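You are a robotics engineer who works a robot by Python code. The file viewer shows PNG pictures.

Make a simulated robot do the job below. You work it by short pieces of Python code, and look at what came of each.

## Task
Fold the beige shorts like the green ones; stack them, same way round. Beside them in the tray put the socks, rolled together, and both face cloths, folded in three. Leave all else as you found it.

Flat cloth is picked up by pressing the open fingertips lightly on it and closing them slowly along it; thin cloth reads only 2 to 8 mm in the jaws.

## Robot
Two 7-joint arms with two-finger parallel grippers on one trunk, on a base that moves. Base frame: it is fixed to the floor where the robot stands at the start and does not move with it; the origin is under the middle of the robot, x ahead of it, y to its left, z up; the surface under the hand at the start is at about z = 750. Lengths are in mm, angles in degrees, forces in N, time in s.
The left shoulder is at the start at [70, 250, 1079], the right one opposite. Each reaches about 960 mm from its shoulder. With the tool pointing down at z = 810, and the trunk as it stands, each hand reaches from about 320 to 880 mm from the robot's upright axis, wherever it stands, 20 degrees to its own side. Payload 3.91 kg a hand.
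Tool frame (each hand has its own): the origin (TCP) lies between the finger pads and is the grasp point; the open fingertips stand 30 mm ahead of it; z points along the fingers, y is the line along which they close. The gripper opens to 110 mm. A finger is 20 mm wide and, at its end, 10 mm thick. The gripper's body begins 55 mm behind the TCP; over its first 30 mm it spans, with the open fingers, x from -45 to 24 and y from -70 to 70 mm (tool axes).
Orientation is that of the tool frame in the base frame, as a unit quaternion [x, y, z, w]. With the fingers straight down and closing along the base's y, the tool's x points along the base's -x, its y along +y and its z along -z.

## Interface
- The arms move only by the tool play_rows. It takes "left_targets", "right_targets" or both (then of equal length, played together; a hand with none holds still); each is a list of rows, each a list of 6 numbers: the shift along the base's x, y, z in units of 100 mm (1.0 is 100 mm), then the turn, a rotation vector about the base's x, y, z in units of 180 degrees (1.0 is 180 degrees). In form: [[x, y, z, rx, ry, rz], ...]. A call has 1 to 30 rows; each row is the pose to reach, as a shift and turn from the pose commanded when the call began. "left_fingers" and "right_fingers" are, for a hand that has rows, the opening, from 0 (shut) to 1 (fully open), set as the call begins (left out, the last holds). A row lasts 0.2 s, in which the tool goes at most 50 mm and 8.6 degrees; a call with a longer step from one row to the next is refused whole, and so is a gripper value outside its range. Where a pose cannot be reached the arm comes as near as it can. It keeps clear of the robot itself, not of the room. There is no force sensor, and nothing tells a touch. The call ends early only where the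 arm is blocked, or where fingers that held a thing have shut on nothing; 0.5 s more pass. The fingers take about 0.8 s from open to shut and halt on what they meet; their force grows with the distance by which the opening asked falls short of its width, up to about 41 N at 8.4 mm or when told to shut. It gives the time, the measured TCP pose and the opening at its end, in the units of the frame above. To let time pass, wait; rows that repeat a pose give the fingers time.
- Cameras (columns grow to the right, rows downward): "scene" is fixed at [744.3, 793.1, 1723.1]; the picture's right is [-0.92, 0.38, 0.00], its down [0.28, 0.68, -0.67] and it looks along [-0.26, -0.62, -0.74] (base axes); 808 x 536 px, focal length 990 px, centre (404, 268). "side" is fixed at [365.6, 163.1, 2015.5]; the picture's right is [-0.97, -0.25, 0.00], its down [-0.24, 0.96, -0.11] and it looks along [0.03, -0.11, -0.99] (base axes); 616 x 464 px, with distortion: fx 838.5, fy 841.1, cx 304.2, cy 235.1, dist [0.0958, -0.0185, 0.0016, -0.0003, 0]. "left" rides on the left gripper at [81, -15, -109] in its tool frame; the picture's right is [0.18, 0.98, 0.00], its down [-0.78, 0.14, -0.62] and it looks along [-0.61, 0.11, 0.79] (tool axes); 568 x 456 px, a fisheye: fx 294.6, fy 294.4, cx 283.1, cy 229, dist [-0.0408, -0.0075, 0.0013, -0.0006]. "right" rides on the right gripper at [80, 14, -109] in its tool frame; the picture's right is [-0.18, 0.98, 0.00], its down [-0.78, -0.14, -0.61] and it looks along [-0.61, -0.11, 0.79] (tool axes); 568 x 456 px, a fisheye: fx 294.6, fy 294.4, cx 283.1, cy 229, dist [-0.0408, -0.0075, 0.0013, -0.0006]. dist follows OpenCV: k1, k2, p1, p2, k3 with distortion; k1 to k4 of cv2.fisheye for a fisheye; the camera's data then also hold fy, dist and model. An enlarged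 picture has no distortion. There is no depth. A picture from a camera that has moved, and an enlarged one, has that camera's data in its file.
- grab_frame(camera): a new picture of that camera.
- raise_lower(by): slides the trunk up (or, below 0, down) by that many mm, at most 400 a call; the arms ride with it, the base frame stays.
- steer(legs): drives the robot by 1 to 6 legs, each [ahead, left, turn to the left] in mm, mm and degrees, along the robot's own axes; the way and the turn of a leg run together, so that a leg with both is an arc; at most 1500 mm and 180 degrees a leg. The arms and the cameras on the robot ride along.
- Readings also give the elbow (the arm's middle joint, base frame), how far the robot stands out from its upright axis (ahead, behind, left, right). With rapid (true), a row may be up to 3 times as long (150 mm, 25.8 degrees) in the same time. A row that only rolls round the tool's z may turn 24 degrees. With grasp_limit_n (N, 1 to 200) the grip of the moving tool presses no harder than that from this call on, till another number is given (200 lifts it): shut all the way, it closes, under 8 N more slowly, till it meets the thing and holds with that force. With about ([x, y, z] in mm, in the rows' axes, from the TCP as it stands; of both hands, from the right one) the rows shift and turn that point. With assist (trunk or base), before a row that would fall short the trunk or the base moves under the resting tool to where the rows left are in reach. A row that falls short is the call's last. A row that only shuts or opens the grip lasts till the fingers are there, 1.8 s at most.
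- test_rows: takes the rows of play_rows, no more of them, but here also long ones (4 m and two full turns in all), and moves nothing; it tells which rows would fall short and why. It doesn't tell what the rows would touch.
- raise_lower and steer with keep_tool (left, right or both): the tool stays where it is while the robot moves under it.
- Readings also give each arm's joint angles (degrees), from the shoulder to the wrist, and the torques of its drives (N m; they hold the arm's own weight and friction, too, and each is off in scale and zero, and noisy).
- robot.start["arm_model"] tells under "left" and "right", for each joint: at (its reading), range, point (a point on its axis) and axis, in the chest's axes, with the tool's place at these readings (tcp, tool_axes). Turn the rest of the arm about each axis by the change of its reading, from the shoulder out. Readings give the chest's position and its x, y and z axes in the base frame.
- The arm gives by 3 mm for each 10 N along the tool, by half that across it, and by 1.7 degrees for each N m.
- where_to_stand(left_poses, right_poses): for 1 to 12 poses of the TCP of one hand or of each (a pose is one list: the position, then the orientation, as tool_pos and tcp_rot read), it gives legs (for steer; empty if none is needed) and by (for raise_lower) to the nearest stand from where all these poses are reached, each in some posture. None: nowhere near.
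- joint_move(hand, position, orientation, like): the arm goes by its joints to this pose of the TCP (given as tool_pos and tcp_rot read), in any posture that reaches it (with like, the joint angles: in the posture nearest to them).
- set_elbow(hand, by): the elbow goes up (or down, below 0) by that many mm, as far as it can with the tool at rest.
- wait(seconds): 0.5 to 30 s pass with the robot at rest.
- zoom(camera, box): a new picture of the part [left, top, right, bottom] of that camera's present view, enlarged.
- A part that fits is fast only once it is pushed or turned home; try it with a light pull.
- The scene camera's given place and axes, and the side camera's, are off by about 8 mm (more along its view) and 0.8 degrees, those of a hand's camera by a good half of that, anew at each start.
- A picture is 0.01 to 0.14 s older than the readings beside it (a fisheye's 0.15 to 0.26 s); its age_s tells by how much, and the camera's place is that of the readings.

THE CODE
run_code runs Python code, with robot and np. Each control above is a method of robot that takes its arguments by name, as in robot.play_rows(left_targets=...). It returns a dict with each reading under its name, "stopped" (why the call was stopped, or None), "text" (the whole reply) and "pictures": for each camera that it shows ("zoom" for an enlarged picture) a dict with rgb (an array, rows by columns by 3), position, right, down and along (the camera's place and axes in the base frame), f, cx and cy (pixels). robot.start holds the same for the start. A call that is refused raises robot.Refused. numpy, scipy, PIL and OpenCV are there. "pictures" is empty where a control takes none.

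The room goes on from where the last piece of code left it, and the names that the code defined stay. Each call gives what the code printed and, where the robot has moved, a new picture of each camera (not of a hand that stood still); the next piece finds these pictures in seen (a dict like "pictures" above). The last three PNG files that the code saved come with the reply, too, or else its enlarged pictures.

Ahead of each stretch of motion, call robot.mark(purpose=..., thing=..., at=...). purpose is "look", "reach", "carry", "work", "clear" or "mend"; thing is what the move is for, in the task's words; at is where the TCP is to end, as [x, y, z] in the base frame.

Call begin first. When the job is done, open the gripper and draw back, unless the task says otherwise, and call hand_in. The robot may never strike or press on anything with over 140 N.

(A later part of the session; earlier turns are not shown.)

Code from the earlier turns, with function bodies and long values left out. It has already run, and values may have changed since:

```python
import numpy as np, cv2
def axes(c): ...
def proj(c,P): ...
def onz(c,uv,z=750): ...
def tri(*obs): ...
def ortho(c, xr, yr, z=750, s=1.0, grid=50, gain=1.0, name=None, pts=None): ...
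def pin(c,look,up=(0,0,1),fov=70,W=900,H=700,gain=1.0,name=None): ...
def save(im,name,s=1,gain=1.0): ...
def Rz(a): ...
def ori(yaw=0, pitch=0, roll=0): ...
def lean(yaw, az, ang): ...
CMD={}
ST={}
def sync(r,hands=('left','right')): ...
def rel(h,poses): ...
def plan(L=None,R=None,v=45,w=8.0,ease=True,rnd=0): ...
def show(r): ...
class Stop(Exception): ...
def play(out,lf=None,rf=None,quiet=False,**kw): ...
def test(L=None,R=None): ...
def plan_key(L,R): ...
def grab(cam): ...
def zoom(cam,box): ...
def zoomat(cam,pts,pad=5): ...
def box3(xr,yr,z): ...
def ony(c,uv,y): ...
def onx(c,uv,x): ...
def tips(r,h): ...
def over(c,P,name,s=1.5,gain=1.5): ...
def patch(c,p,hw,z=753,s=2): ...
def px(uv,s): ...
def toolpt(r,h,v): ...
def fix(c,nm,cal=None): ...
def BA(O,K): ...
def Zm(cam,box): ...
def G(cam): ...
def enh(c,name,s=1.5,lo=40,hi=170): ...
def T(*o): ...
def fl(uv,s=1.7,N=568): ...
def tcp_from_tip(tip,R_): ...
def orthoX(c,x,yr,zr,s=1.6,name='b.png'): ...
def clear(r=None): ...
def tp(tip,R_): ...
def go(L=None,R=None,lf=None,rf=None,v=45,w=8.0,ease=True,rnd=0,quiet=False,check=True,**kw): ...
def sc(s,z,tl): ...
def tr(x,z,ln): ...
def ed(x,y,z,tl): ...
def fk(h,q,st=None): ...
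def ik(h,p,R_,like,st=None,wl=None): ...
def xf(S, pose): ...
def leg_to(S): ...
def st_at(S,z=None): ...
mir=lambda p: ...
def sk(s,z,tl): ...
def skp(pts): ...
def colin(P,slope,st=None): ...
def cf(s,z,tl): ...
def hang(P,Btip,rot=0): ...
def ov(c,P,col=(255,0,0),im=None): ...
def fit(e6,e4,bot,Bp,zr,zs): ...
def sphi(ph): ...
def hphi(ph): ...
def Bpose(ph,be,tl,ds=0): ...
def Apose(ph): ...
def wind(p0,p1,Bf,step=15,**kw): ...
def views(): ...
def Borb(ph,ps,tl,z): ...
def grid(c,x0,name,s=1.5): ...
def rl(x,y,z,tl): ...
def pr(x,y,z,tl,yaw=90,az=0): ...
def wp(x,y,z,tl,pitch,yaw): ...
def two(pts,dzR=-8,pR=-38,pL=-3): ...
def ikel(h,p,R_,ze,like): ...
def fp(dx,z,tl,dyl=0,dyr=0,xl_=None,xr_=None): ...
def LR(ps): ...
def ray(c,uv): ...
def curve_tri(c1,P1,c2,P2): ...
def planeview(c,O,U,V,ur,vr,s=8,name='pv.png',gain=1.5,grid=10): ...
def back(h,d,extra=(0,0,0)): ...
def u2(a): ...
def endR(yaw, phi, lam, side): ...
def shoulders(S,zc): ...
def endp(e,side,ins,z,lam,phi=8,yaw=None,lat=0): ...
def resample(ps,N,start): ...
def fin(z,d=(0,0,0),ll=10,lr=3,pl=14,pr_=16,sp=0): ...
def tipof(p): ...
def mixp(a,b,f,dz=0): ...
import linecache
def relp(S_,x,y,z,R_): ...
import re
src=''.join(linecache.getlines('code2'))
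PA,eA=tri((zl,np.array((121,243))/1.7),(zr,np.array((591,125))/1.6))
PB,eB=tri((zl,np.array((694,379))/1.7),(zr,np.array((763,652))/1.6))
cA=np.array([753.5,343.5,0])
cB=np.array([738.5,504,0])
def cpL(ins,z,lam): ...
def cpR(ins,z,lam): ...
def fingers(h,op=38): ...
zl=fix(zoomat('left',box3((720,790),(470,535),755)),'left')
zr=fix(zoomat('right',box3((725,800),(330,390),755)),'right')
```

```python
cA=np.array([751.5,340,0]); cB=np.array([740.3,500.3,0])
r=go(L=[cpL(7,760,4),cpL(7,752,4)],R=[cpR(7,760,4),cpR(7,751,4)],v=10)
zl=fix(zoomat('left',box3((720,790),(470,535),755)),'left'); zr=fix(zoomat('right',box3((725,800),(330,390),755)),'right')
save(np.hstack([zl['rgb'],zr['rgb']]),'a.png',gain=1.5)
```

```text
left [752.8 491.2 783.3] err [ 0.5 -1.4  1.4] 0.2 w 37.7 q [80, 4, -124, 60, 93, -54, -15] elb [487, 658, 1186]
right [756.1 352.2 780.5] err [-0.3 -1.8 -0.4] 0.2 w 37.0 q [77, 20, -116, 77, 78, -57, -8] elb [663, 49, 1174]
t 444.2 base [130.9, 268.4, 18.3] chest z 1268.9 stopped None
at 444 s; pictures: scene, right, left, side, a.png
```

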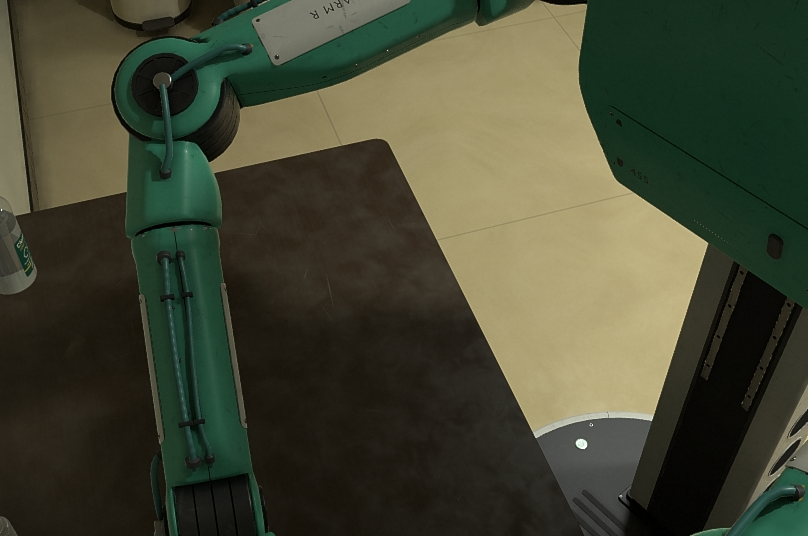

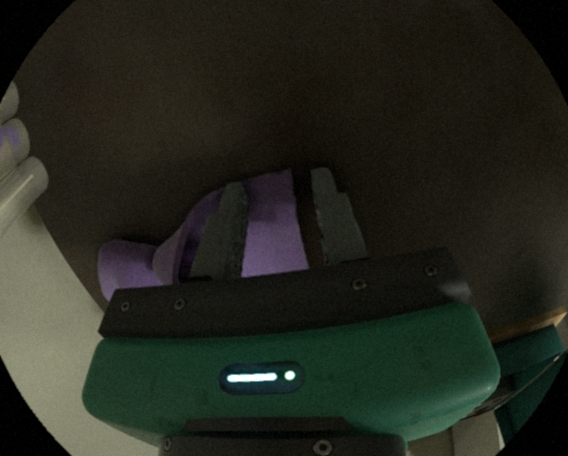

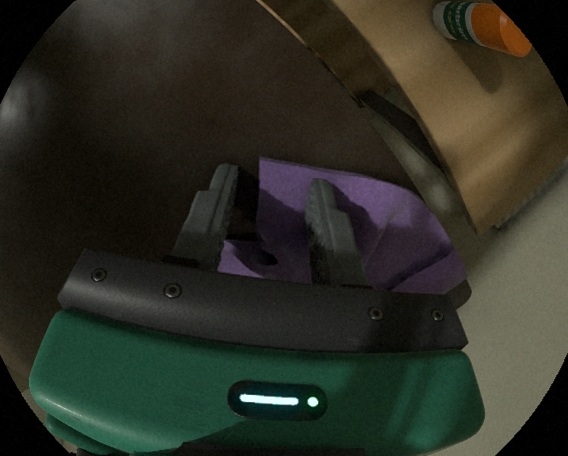

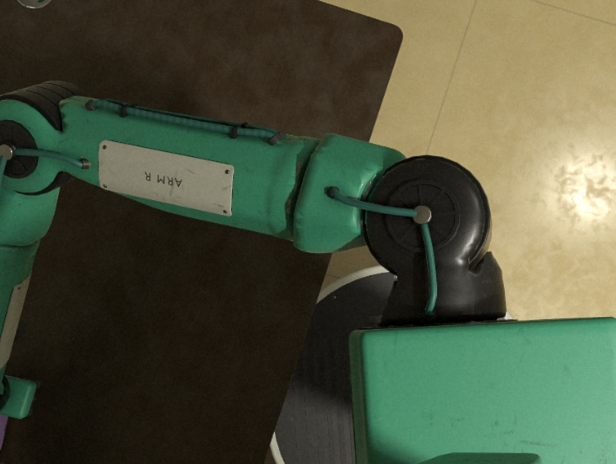

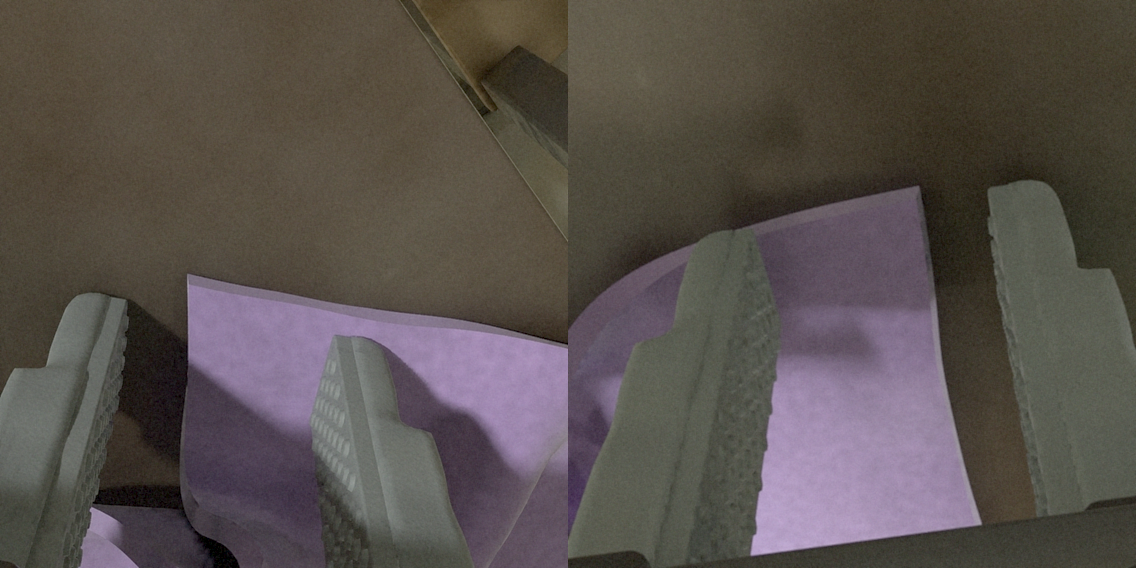

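```python
cA=np.array([751.5,345,0])
r=go(R=[cpR(7,747.5,4)],v=6)
zr=fix(zoomat('right',box3((725,800),(330,390),755)),'right'); save(zr,'a.png',gain=1.5)
```

```text
left [752.8 491.1 783.3] err [ 0.5 -1.5  1.4] 0.2 w 37.7 q [80, 4, -124, 60, 93, -54, -15] elb [487, 658, 1186]
right [756.2 355.4 778.9] err [-0.2 -3.6  1.5] 0.1 w 37.0 q [76, 20, -116, 76, 79, -57, -8] elb [662, 53, 1171]
t 445.0 base [130.9, 268.3, 18.3] chest z 1269.2 stopped None
at 445 s; pictures: scene, right, side, a.png
```

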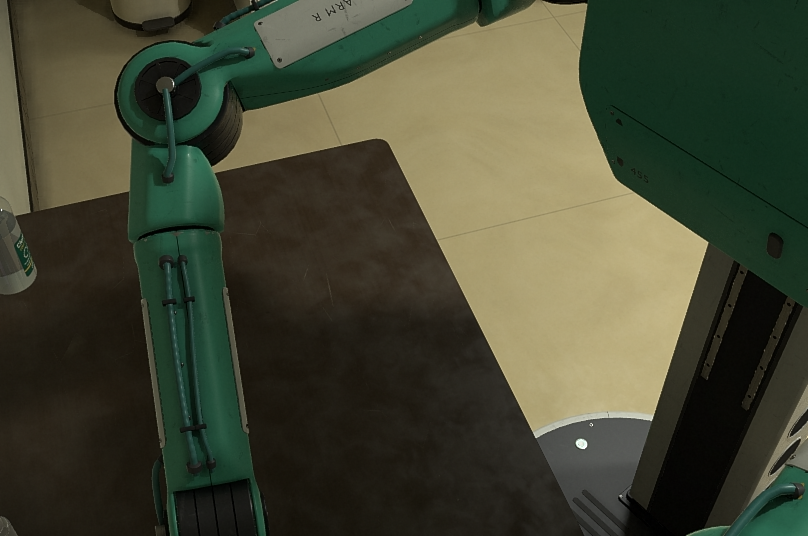

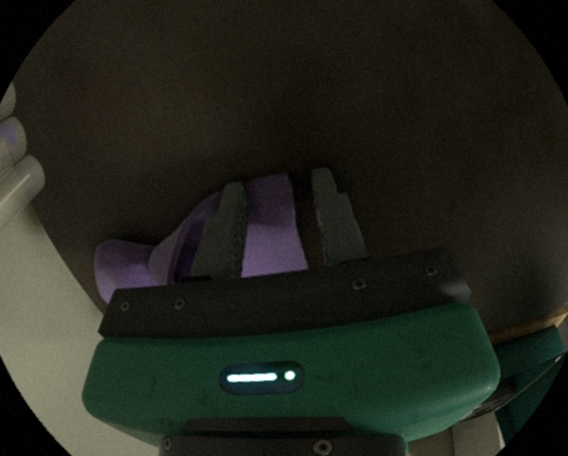

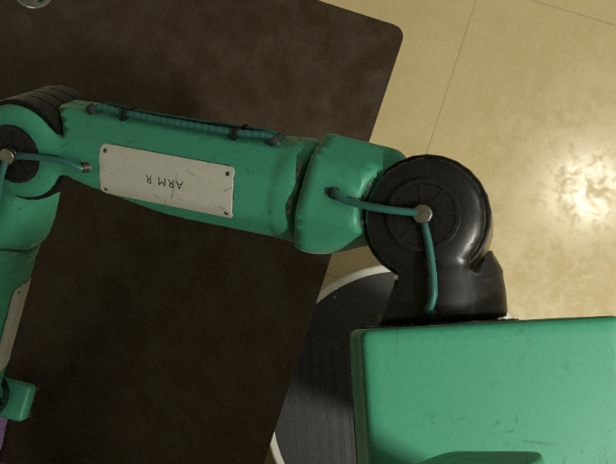

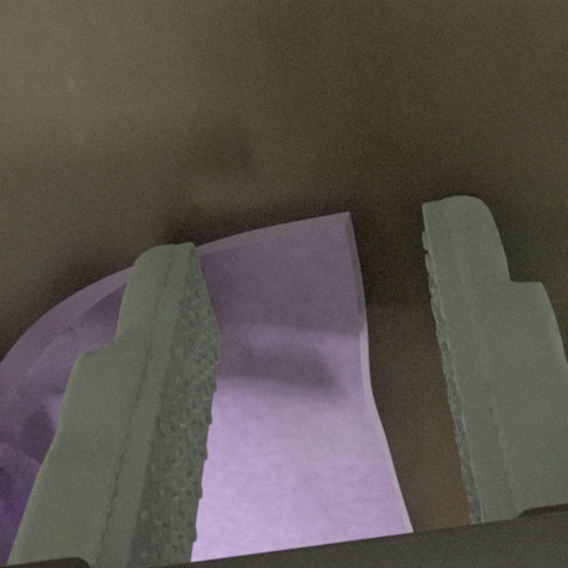

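```python
cA=np.array([751.5,344,0])
robot.mark(purpose='work',thing='purple face cloth: spread it',at=[735,520,900])
fr=[0.1,0.35,0.6,0.85,1.0,1.0]
Ls=[cpL(7+17*f,752.3+0.7*f,4+8*f) for f in fr]; Rs=[cpR(7+17*f,748+0.7*f,4+8*f) for f in fr]
r=play({'left':Ls,'right':Rs},lf=0,rf=0,grasp_limit_n=35)
zl=fix(zoomat('left',box3((735,790),(480,530),762)),'left'); zr=fix(zoomat('right',box3((745,800),(335,380),762)),'right')
save(np.hstack([zl['rgb'],zr['rgb']]),'a.png',gain=1.5)
```

```text
left [762.7 497.9 783.3] err [-0.4 -1.7  1. ] 0.1 w 3.8 q [80, 4, -125, 63, 83, -51, -6] elb [488, 658, 1189]
right [769.  356.2 778.9] err [-0.3 -1.8  0.9] 0.2 w 3.6 q [77, 19, -118, 78, 69, -55, 0] elb [664, 55, 1176]
t 446.6 base [130.9, 268.4, 18.3] chest z 1269.3 stopped None
at 447 s; pictures: scene, right, left, side, a.png
```

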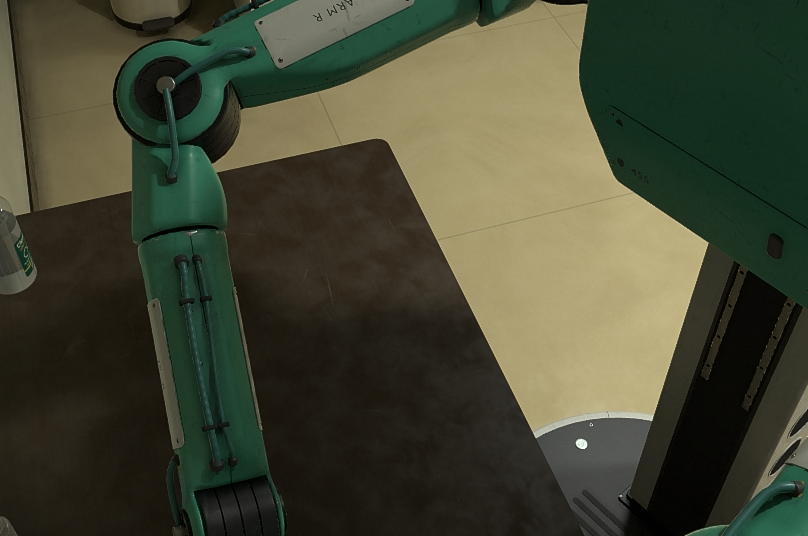

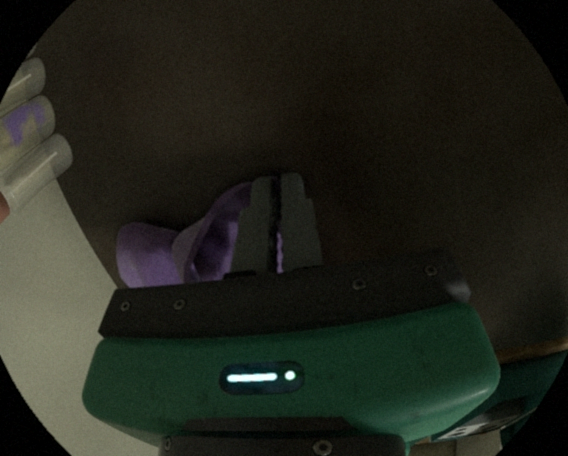

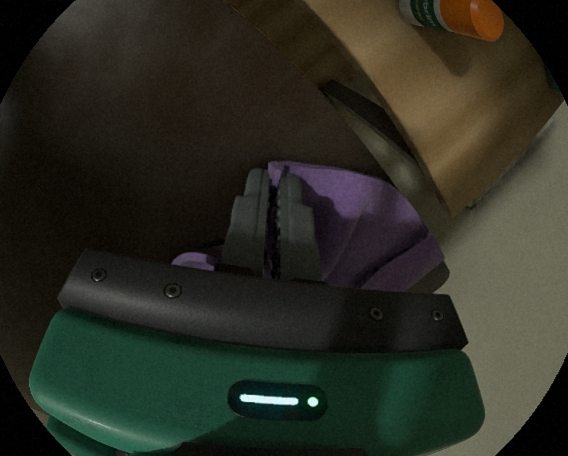

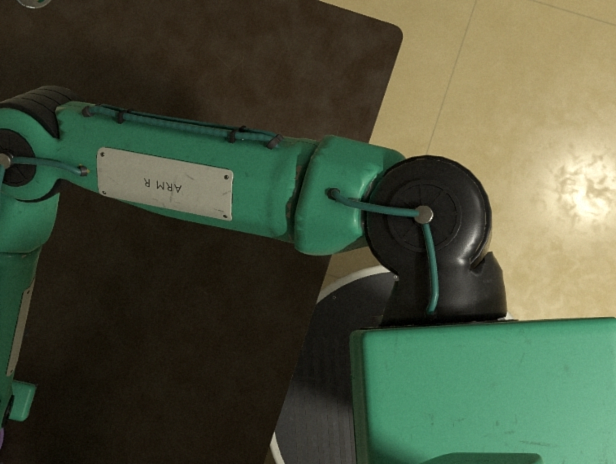

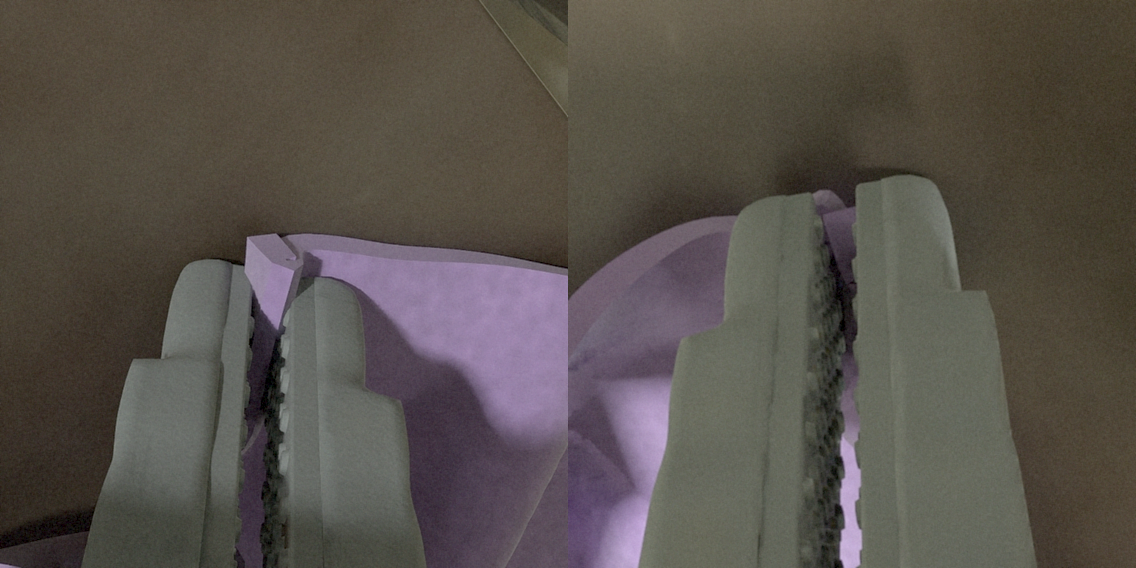

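```python
def seq(ox,oy):
    yL=252+oy; yR=yL-222
    pts=[(762,1004,22),(715,984,24),(675,955,24),(610,895,24),(545,838,24),(492,797,24),(496,802,12),(508,806,0),(526,806,-12),(556,797,-27),(579,772,-38),(620,800,-30),(690,800,-4),(690,751,-4),(668,775,-12),(648,808,-8),(610,826,5),(572,815,22),(545,783,40)]
    L=[wp(x+ox,yL,z,tl,0,-90) for x,z,tl in pts]; R=[wp(x+ox,yR,z,tl,0,90) for x,z,tl in pts]
    L=[tp((765,505,830),lean(-68,22,12)),wp(770,480,950,14,0,-88)]+L; R=[tp((772,330,830),lean(90,0,12)),wp(775,262,950,14,0,90)]+R
    return L,R
for ox,oy in [(0,60),(40,60),(40,100),(60,100)]:
    L_,R_=seq(ox,oy)
    t=robot.test_rows(left_targets=rel('left',L_),right_targets=rel('right',R_)); print(ox,oy,t['text'][:500])
    for h,ps in (('left',L_),('right',R_)):
        q=np.array(ST[h+'_joint angles'])
        qs=[]
        for P,Rr in ps:
            q,e=ik(h,P,Rr,q); qs.append(q)
        qs=np.array(qs); print(h,qs.min(0).round(),qs.max(0).round())
```

```text
0 60 every row is in reach
left [  67.  -10. -131.   52.   15.  -90.  -47.] [ 102.   13. -109.  115.  109.  -53.   33.]
right [  51.   26. -132.   89.  -11.  -87.  -39.] [ 105.   70. -115.  141.  109.  -55.   36.]
40 60 every row is in reach
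left [  66.  -16. -130.   37.   17.  -95.  -55.] [ 101.   13. -109.  111.  109.  -53.   28.]
right [  54.   26. -130.   89.   -7.  -81.  -44.] [ 105.   68. -114.  137.  112.  -55.   32.]
40 100 every row is in reach
left [  67.  -11. -130.   42.   14.  -94.  -55.] [ 101.   13. -109.  114.  109.  -53.   25.]
right [  55.   26. -129.   88.   -3.  -86.  -40.] [ 104.   61. -112.  136.  111.  -57.   36.]
60 100 every row is in reach
left [  66.  -15. -129.   33.   15.  -96.  -60.] [ 101.   13. -109.  111.  108.  -53.   22.]
right [  57.   26. -128.   84.   -2.  -83.  -42.] [ 104.   61. -111.  134.  112.  -57.   34.]
at 447 s; pictures: scene, side
```

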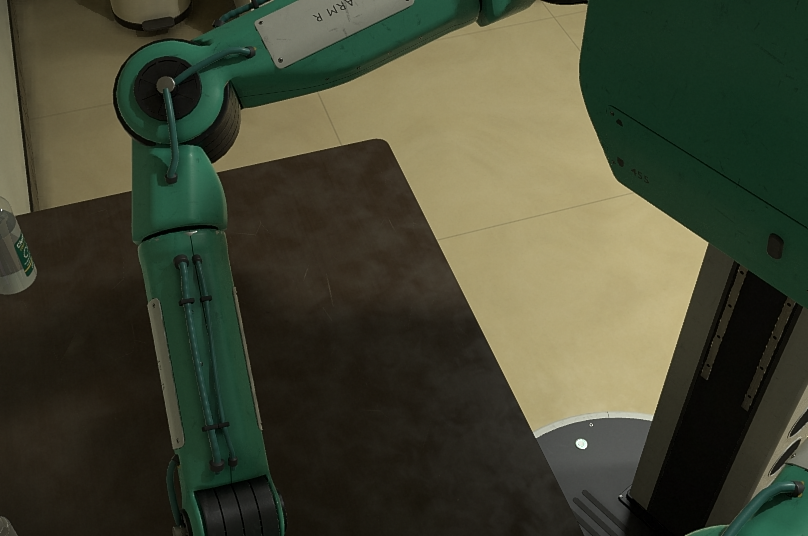

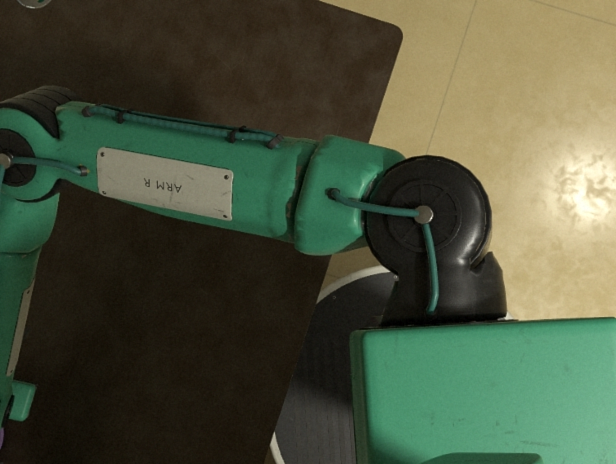

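```python
ox,yL,yR=40,332,111
Lw=[tp((768,507,815),lean(-68,22,12)),wp(772,495,900,12,0,-85),wp(785,455,995,16,0,-90),wp(802,yL,1008,22,0,-90)]
Rw=[tp((774,335,815),lean(90,0,12)),wp(776,285,900,12,0,90),wp(785,236,995,16,0,90),wp(802,yR,1008,22,0,90)]
r=go(L=Lw,R=Rw,v=[20,30,32,30],w=7,rnd=1)
cl=G('left'); cr=G('right'); save(np.hstack([cl['rgb'],cr['rgb']]),'a.png',gain=1.5,s=1.3)
```

```text
left [ 789.9  330.1 1035.4] err [-0.9 -1.9 -0.4] 0.4 w 3.6 q [101, -3, -114, 77, 86, -59, -24] elb [504, 609, 1338]
right [ 791.3  109.2 1035.3] err [ 0.5 -1.8 -0.5] 0.1 w 3.4 q [106, 62, -119, 115, 68, -67, -13] elb [570, -216, 1318]
t 451.0 base [130.9, 268.4, 18.3] chest z 1269.0 stopped None
at 452 s; pictures: scene, right, left, side, a.png
```

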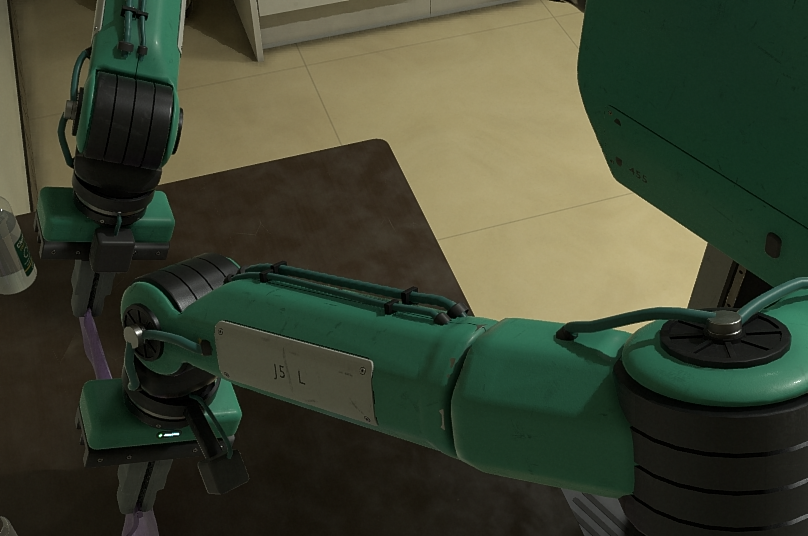

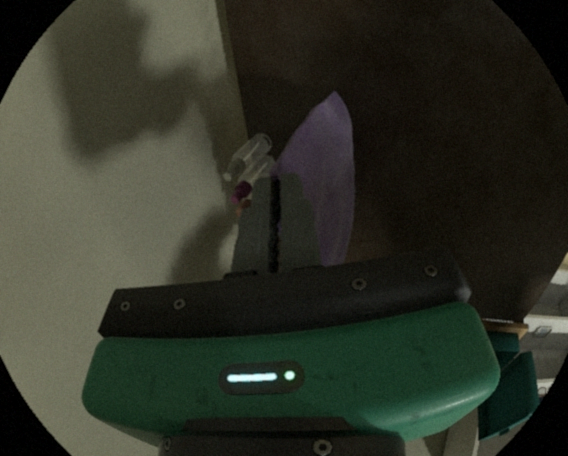

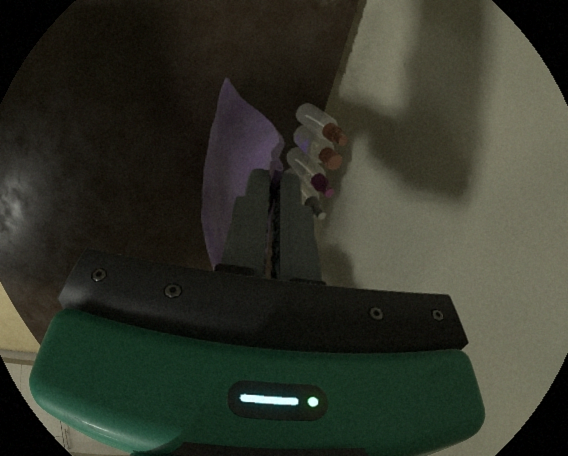

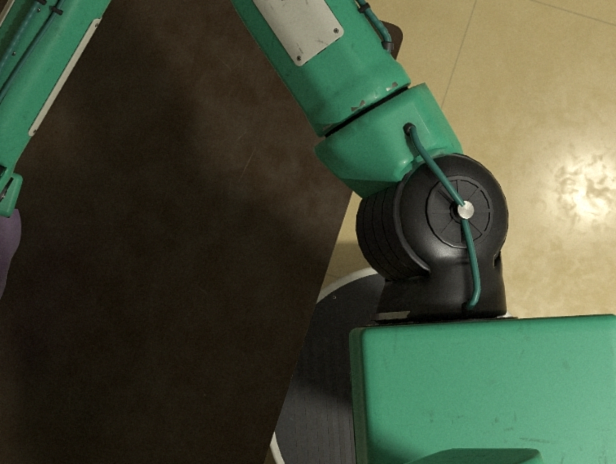

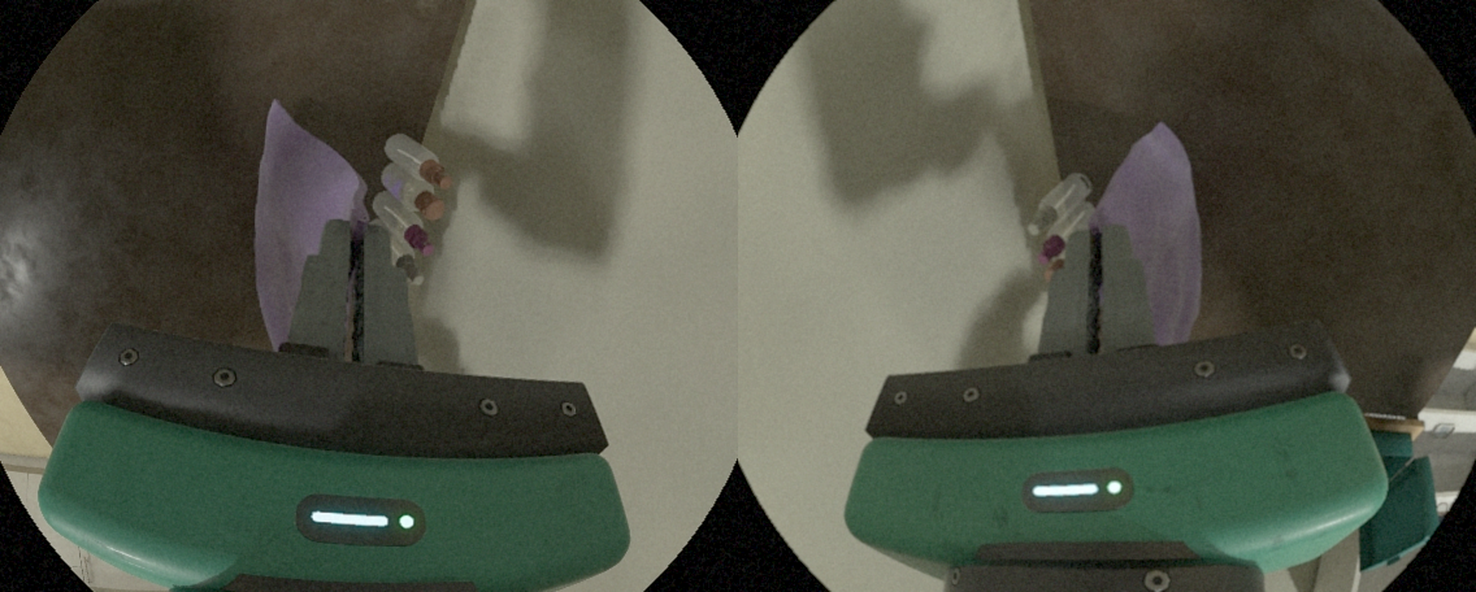

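```python
def two(pts,yl=None,yr=None):
    return dict(L=[wp(x+ox,yl or yL,z,tl,0,-90) for x,z,tl in pts],R=[wp(x+ox,yr or yR,z-2,tl,0,90) for x,z,tl in pts])
yL,yR=333,109
r=go(**two([(715,984,24),(675,955,24)]),v=[16,20],rnd=1)
zd=fix(zoomat('side',box3((680,800),(90,350),800)),'side'); save(zd,'b.png',gain=1.5,s=1.3)
cl=G('left'); cr=G('right'); save(np.hstack([cl['rgb'],cr['rgb']]),'a.png',gain=1.5,s=1.3)
```

```text
left [702.  331.  981.9] err [-0.8 -2.  -0.5] 0.5 w 3.6 q [102, 0, -120, 95, 73, -55, -4] elb [498, 631, 1340]
right [702.6 107.1 979.9] err [-0.2 -1.9 -0.5] 0.2 w 3.4 q [101, 65, -123, 129, 52, -68, 2] elb [558, -231, 1293]
t 457.2 base [130.9, 268.4, 18.3] chest z 1268.5 stopped None
at 458 s; pictures: scene, right, left, side, b.png, a.png
```

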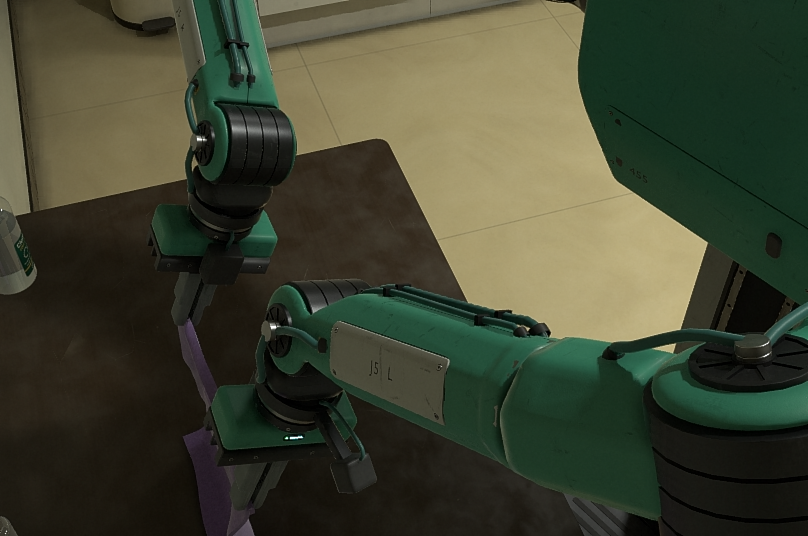

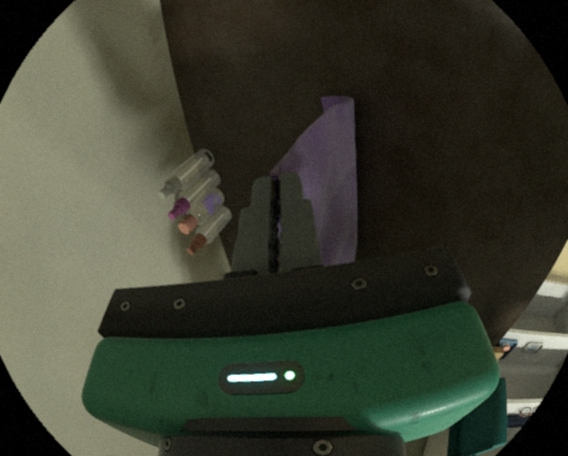

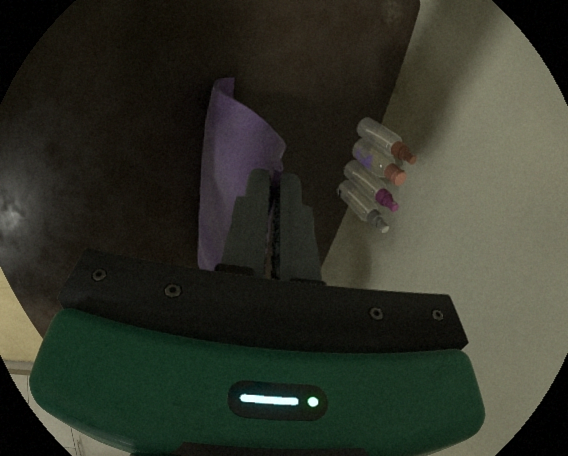

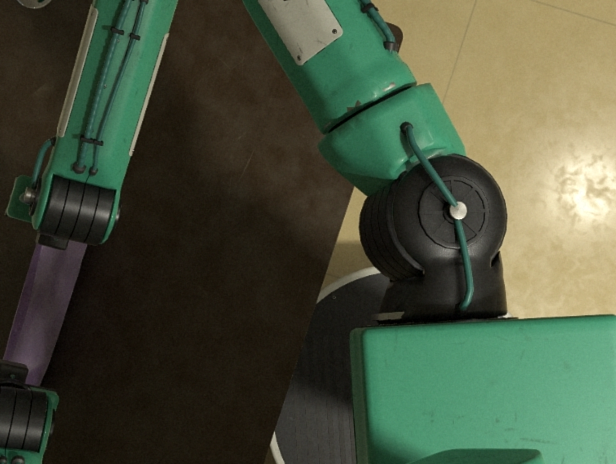

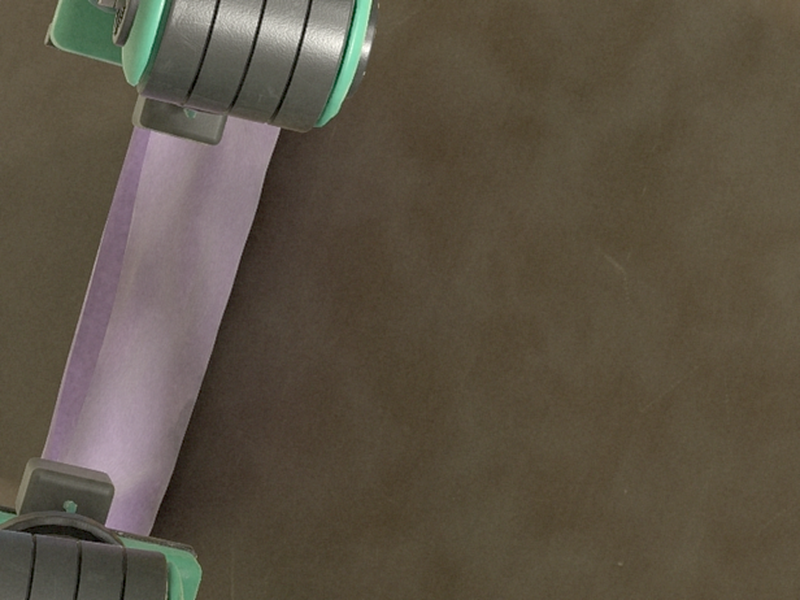

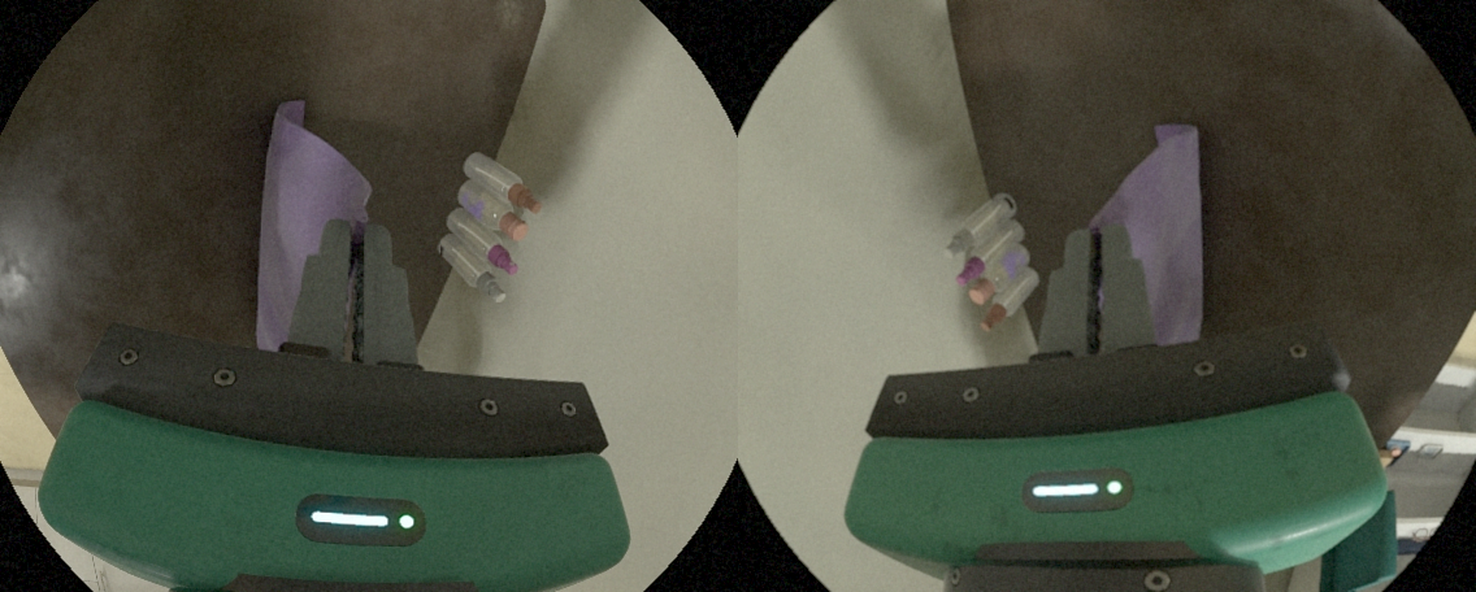

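```python
r=go(**two([(610,895,24),(545,838,24),(492,797,24)]),v=28,rnd=1)
cd=G('side'); cs=G('scene')
ortho(cd,(480,800),(40,400),z=754,s=2.5,gain=1.5,grid=25,name='o1.png')
cl=G('left'); cr=G('right'); save(np.hstack([cl['rgb'],cr['rgb']]),'a.png',gain=1.5,s=1.3)
save(np.hstack([ortho(cl,(500,780),(230,400),z=754,s=3,gain=1.5,grid=25),ortho(cr,(500,780),(40,210),z=754,s=3,gain=1.5,grid=25)]),'o2.png')
```

```text
left [518.4 331.  824.6] err [-1.4 -2.   0.2] 0.5 w 3.6 q [84, -1, -131, 113, 40, -64, 28] elb [502, 628, 1215]
right [519.5 107.7 822.2] err [-0.3 -1.3 -0.2] 0.3 w 3.4 q [62, 58, -123, 137, 12, -78, 30] elb [560, -206, 1154]
t 460.8 base [130.9, 268.4, 18.3] chest z 1268.3 stopped None
at 461 s; pictures: scene, right, left, side, o1.png, a.png, o2.png
```

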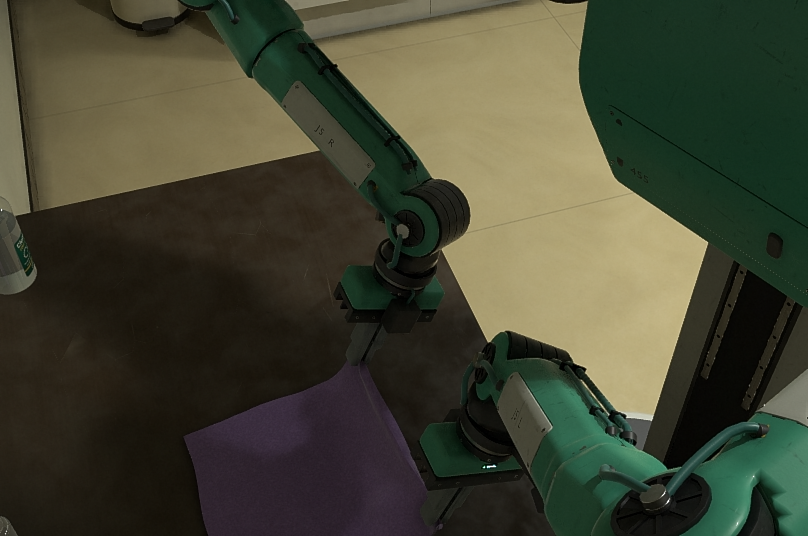

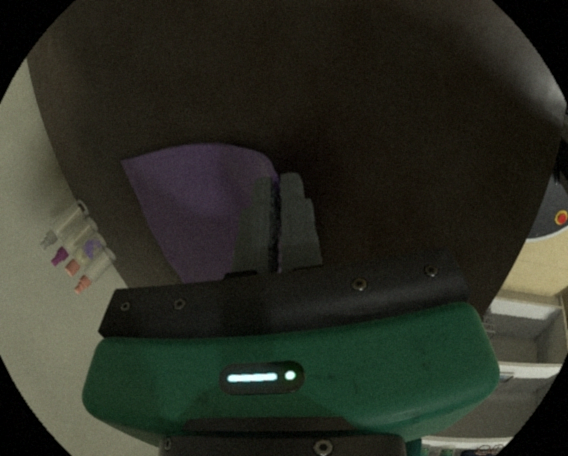

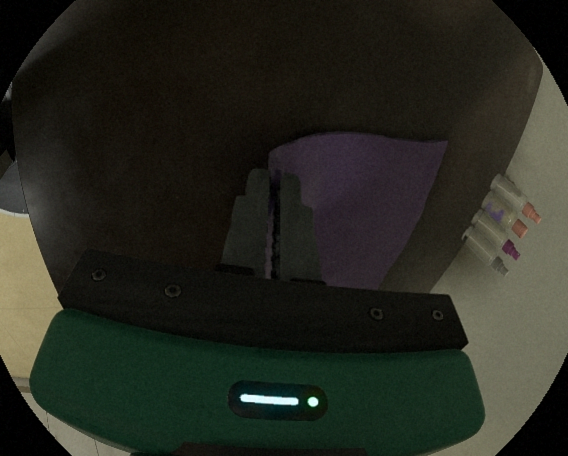

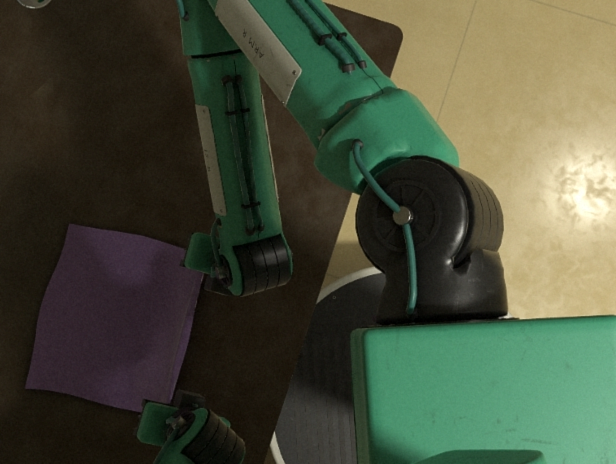

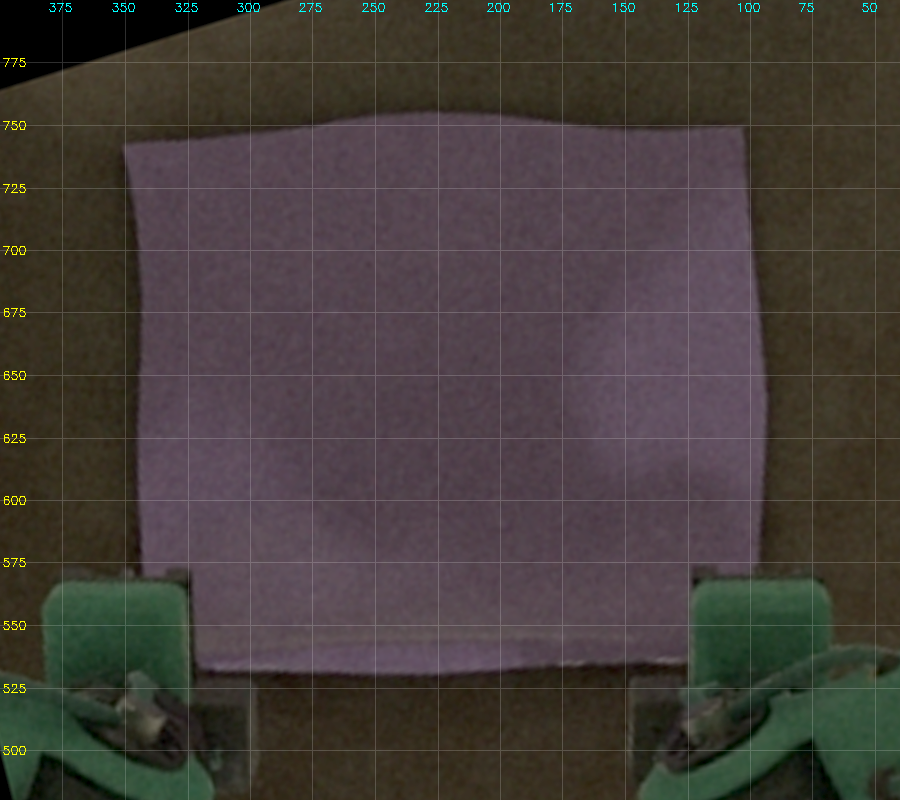

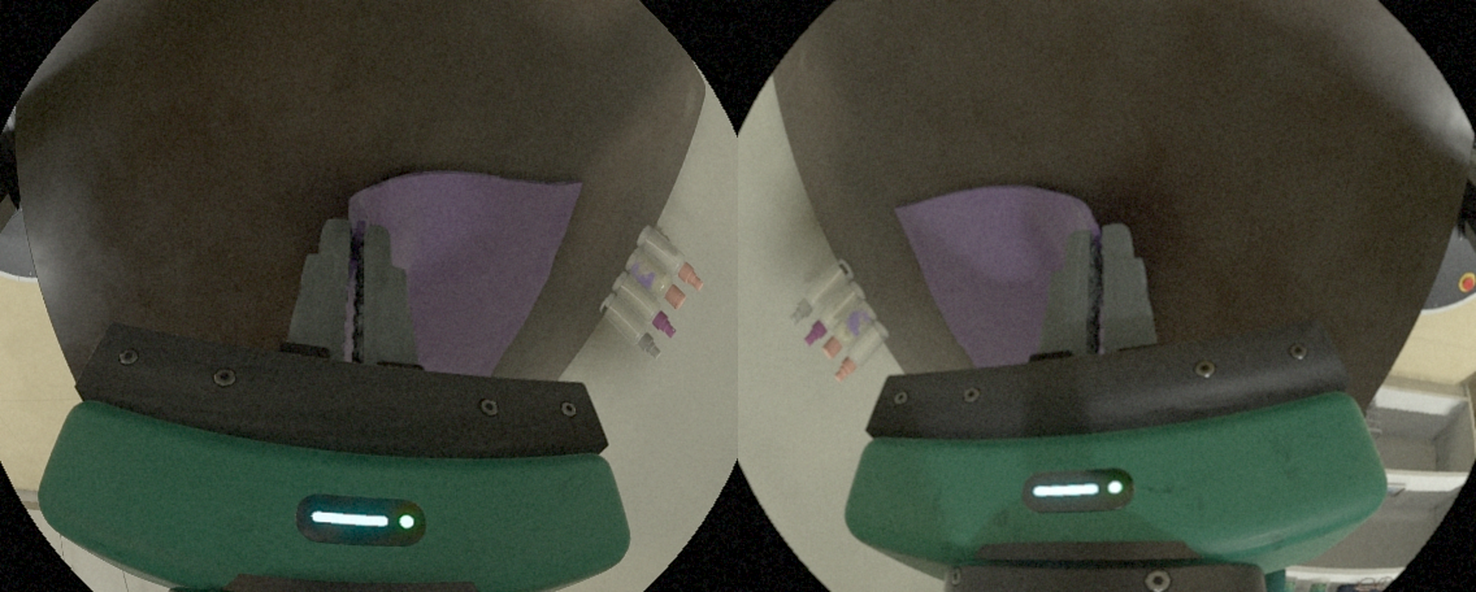

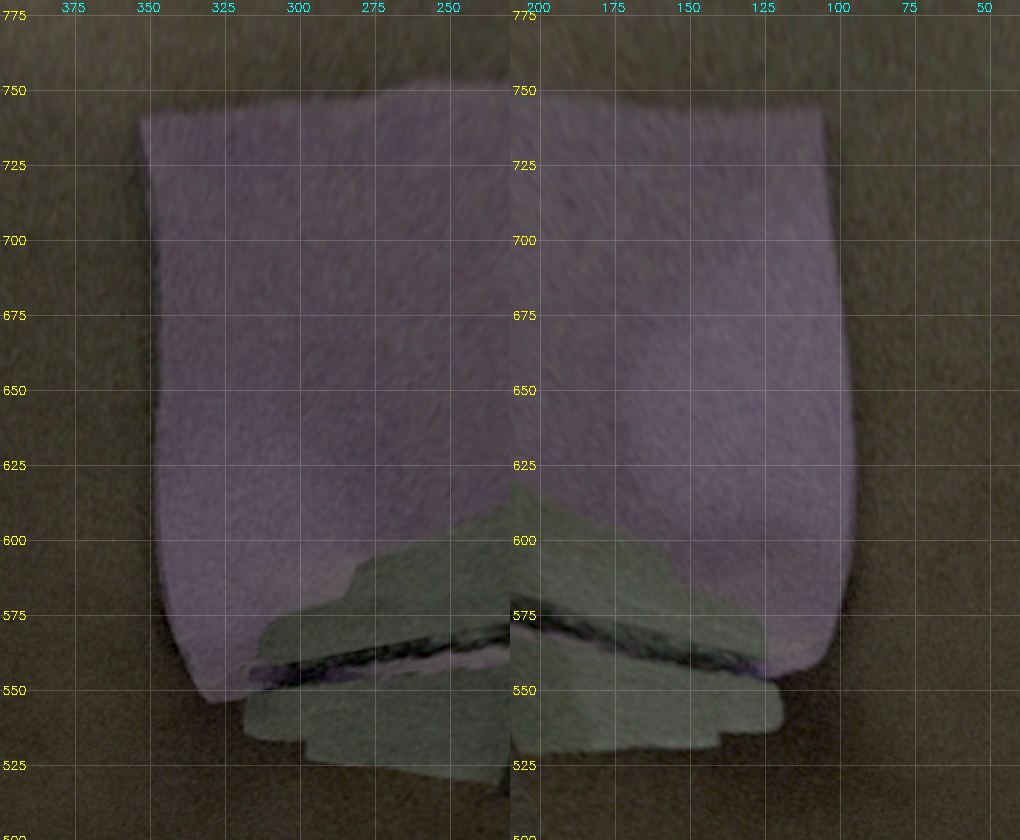

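```python
robot.mark(purpose='work',thing='purple face cloth: fold the near third',at=[640,333,796])
pts=[(536,802,12,0),(548,806,0,1),(568,806,-12,2),(598,797,-27,3),(621,773,-38,4)]
r=go(L=[wp(x,333+k*0.25,z,tl,0,-90) for x,z,tl,k in pts],R=[wp(x+k*0.75,109-k*0.75,z-2,tl,0,90) for x,z,tl,k in pts],v=16,w=7)
cd=G('side'); ortho(cd,(520,800),(40,400),z=758,s=2.5,gain=1.5,grid=25,name='o1.png')
zl=fix(zoomat('left',box3((560,660),(310,355),765)),'left'); zr=fix(zoomat('right',box3((560,660),(85,130),765)),'right')
save(np.hstack([zl['rgb'],zr['rgb']]),'a.png',gain=1.6)
```

```text
left [638.7 330.2 796.8] err [-0.8 -3.8  0.2] 0.4 w 3.6 q [70, -14, -117, 41, 117, -91, -55] elb [493, 529, 1128]
right [642.1 105.1 794.7] err [-0.4 -0.9  0.1] 0.3 w 3.1 q [71, 50, -113, 88, 111, -75, -42] elb [609, -150, 1174]
t 463.7 base [130.9, 268.4, 18.3] chest z 1268.2 stopped None
at 464 s; pictures: scene, right, left, side, o1.png, a.png
```

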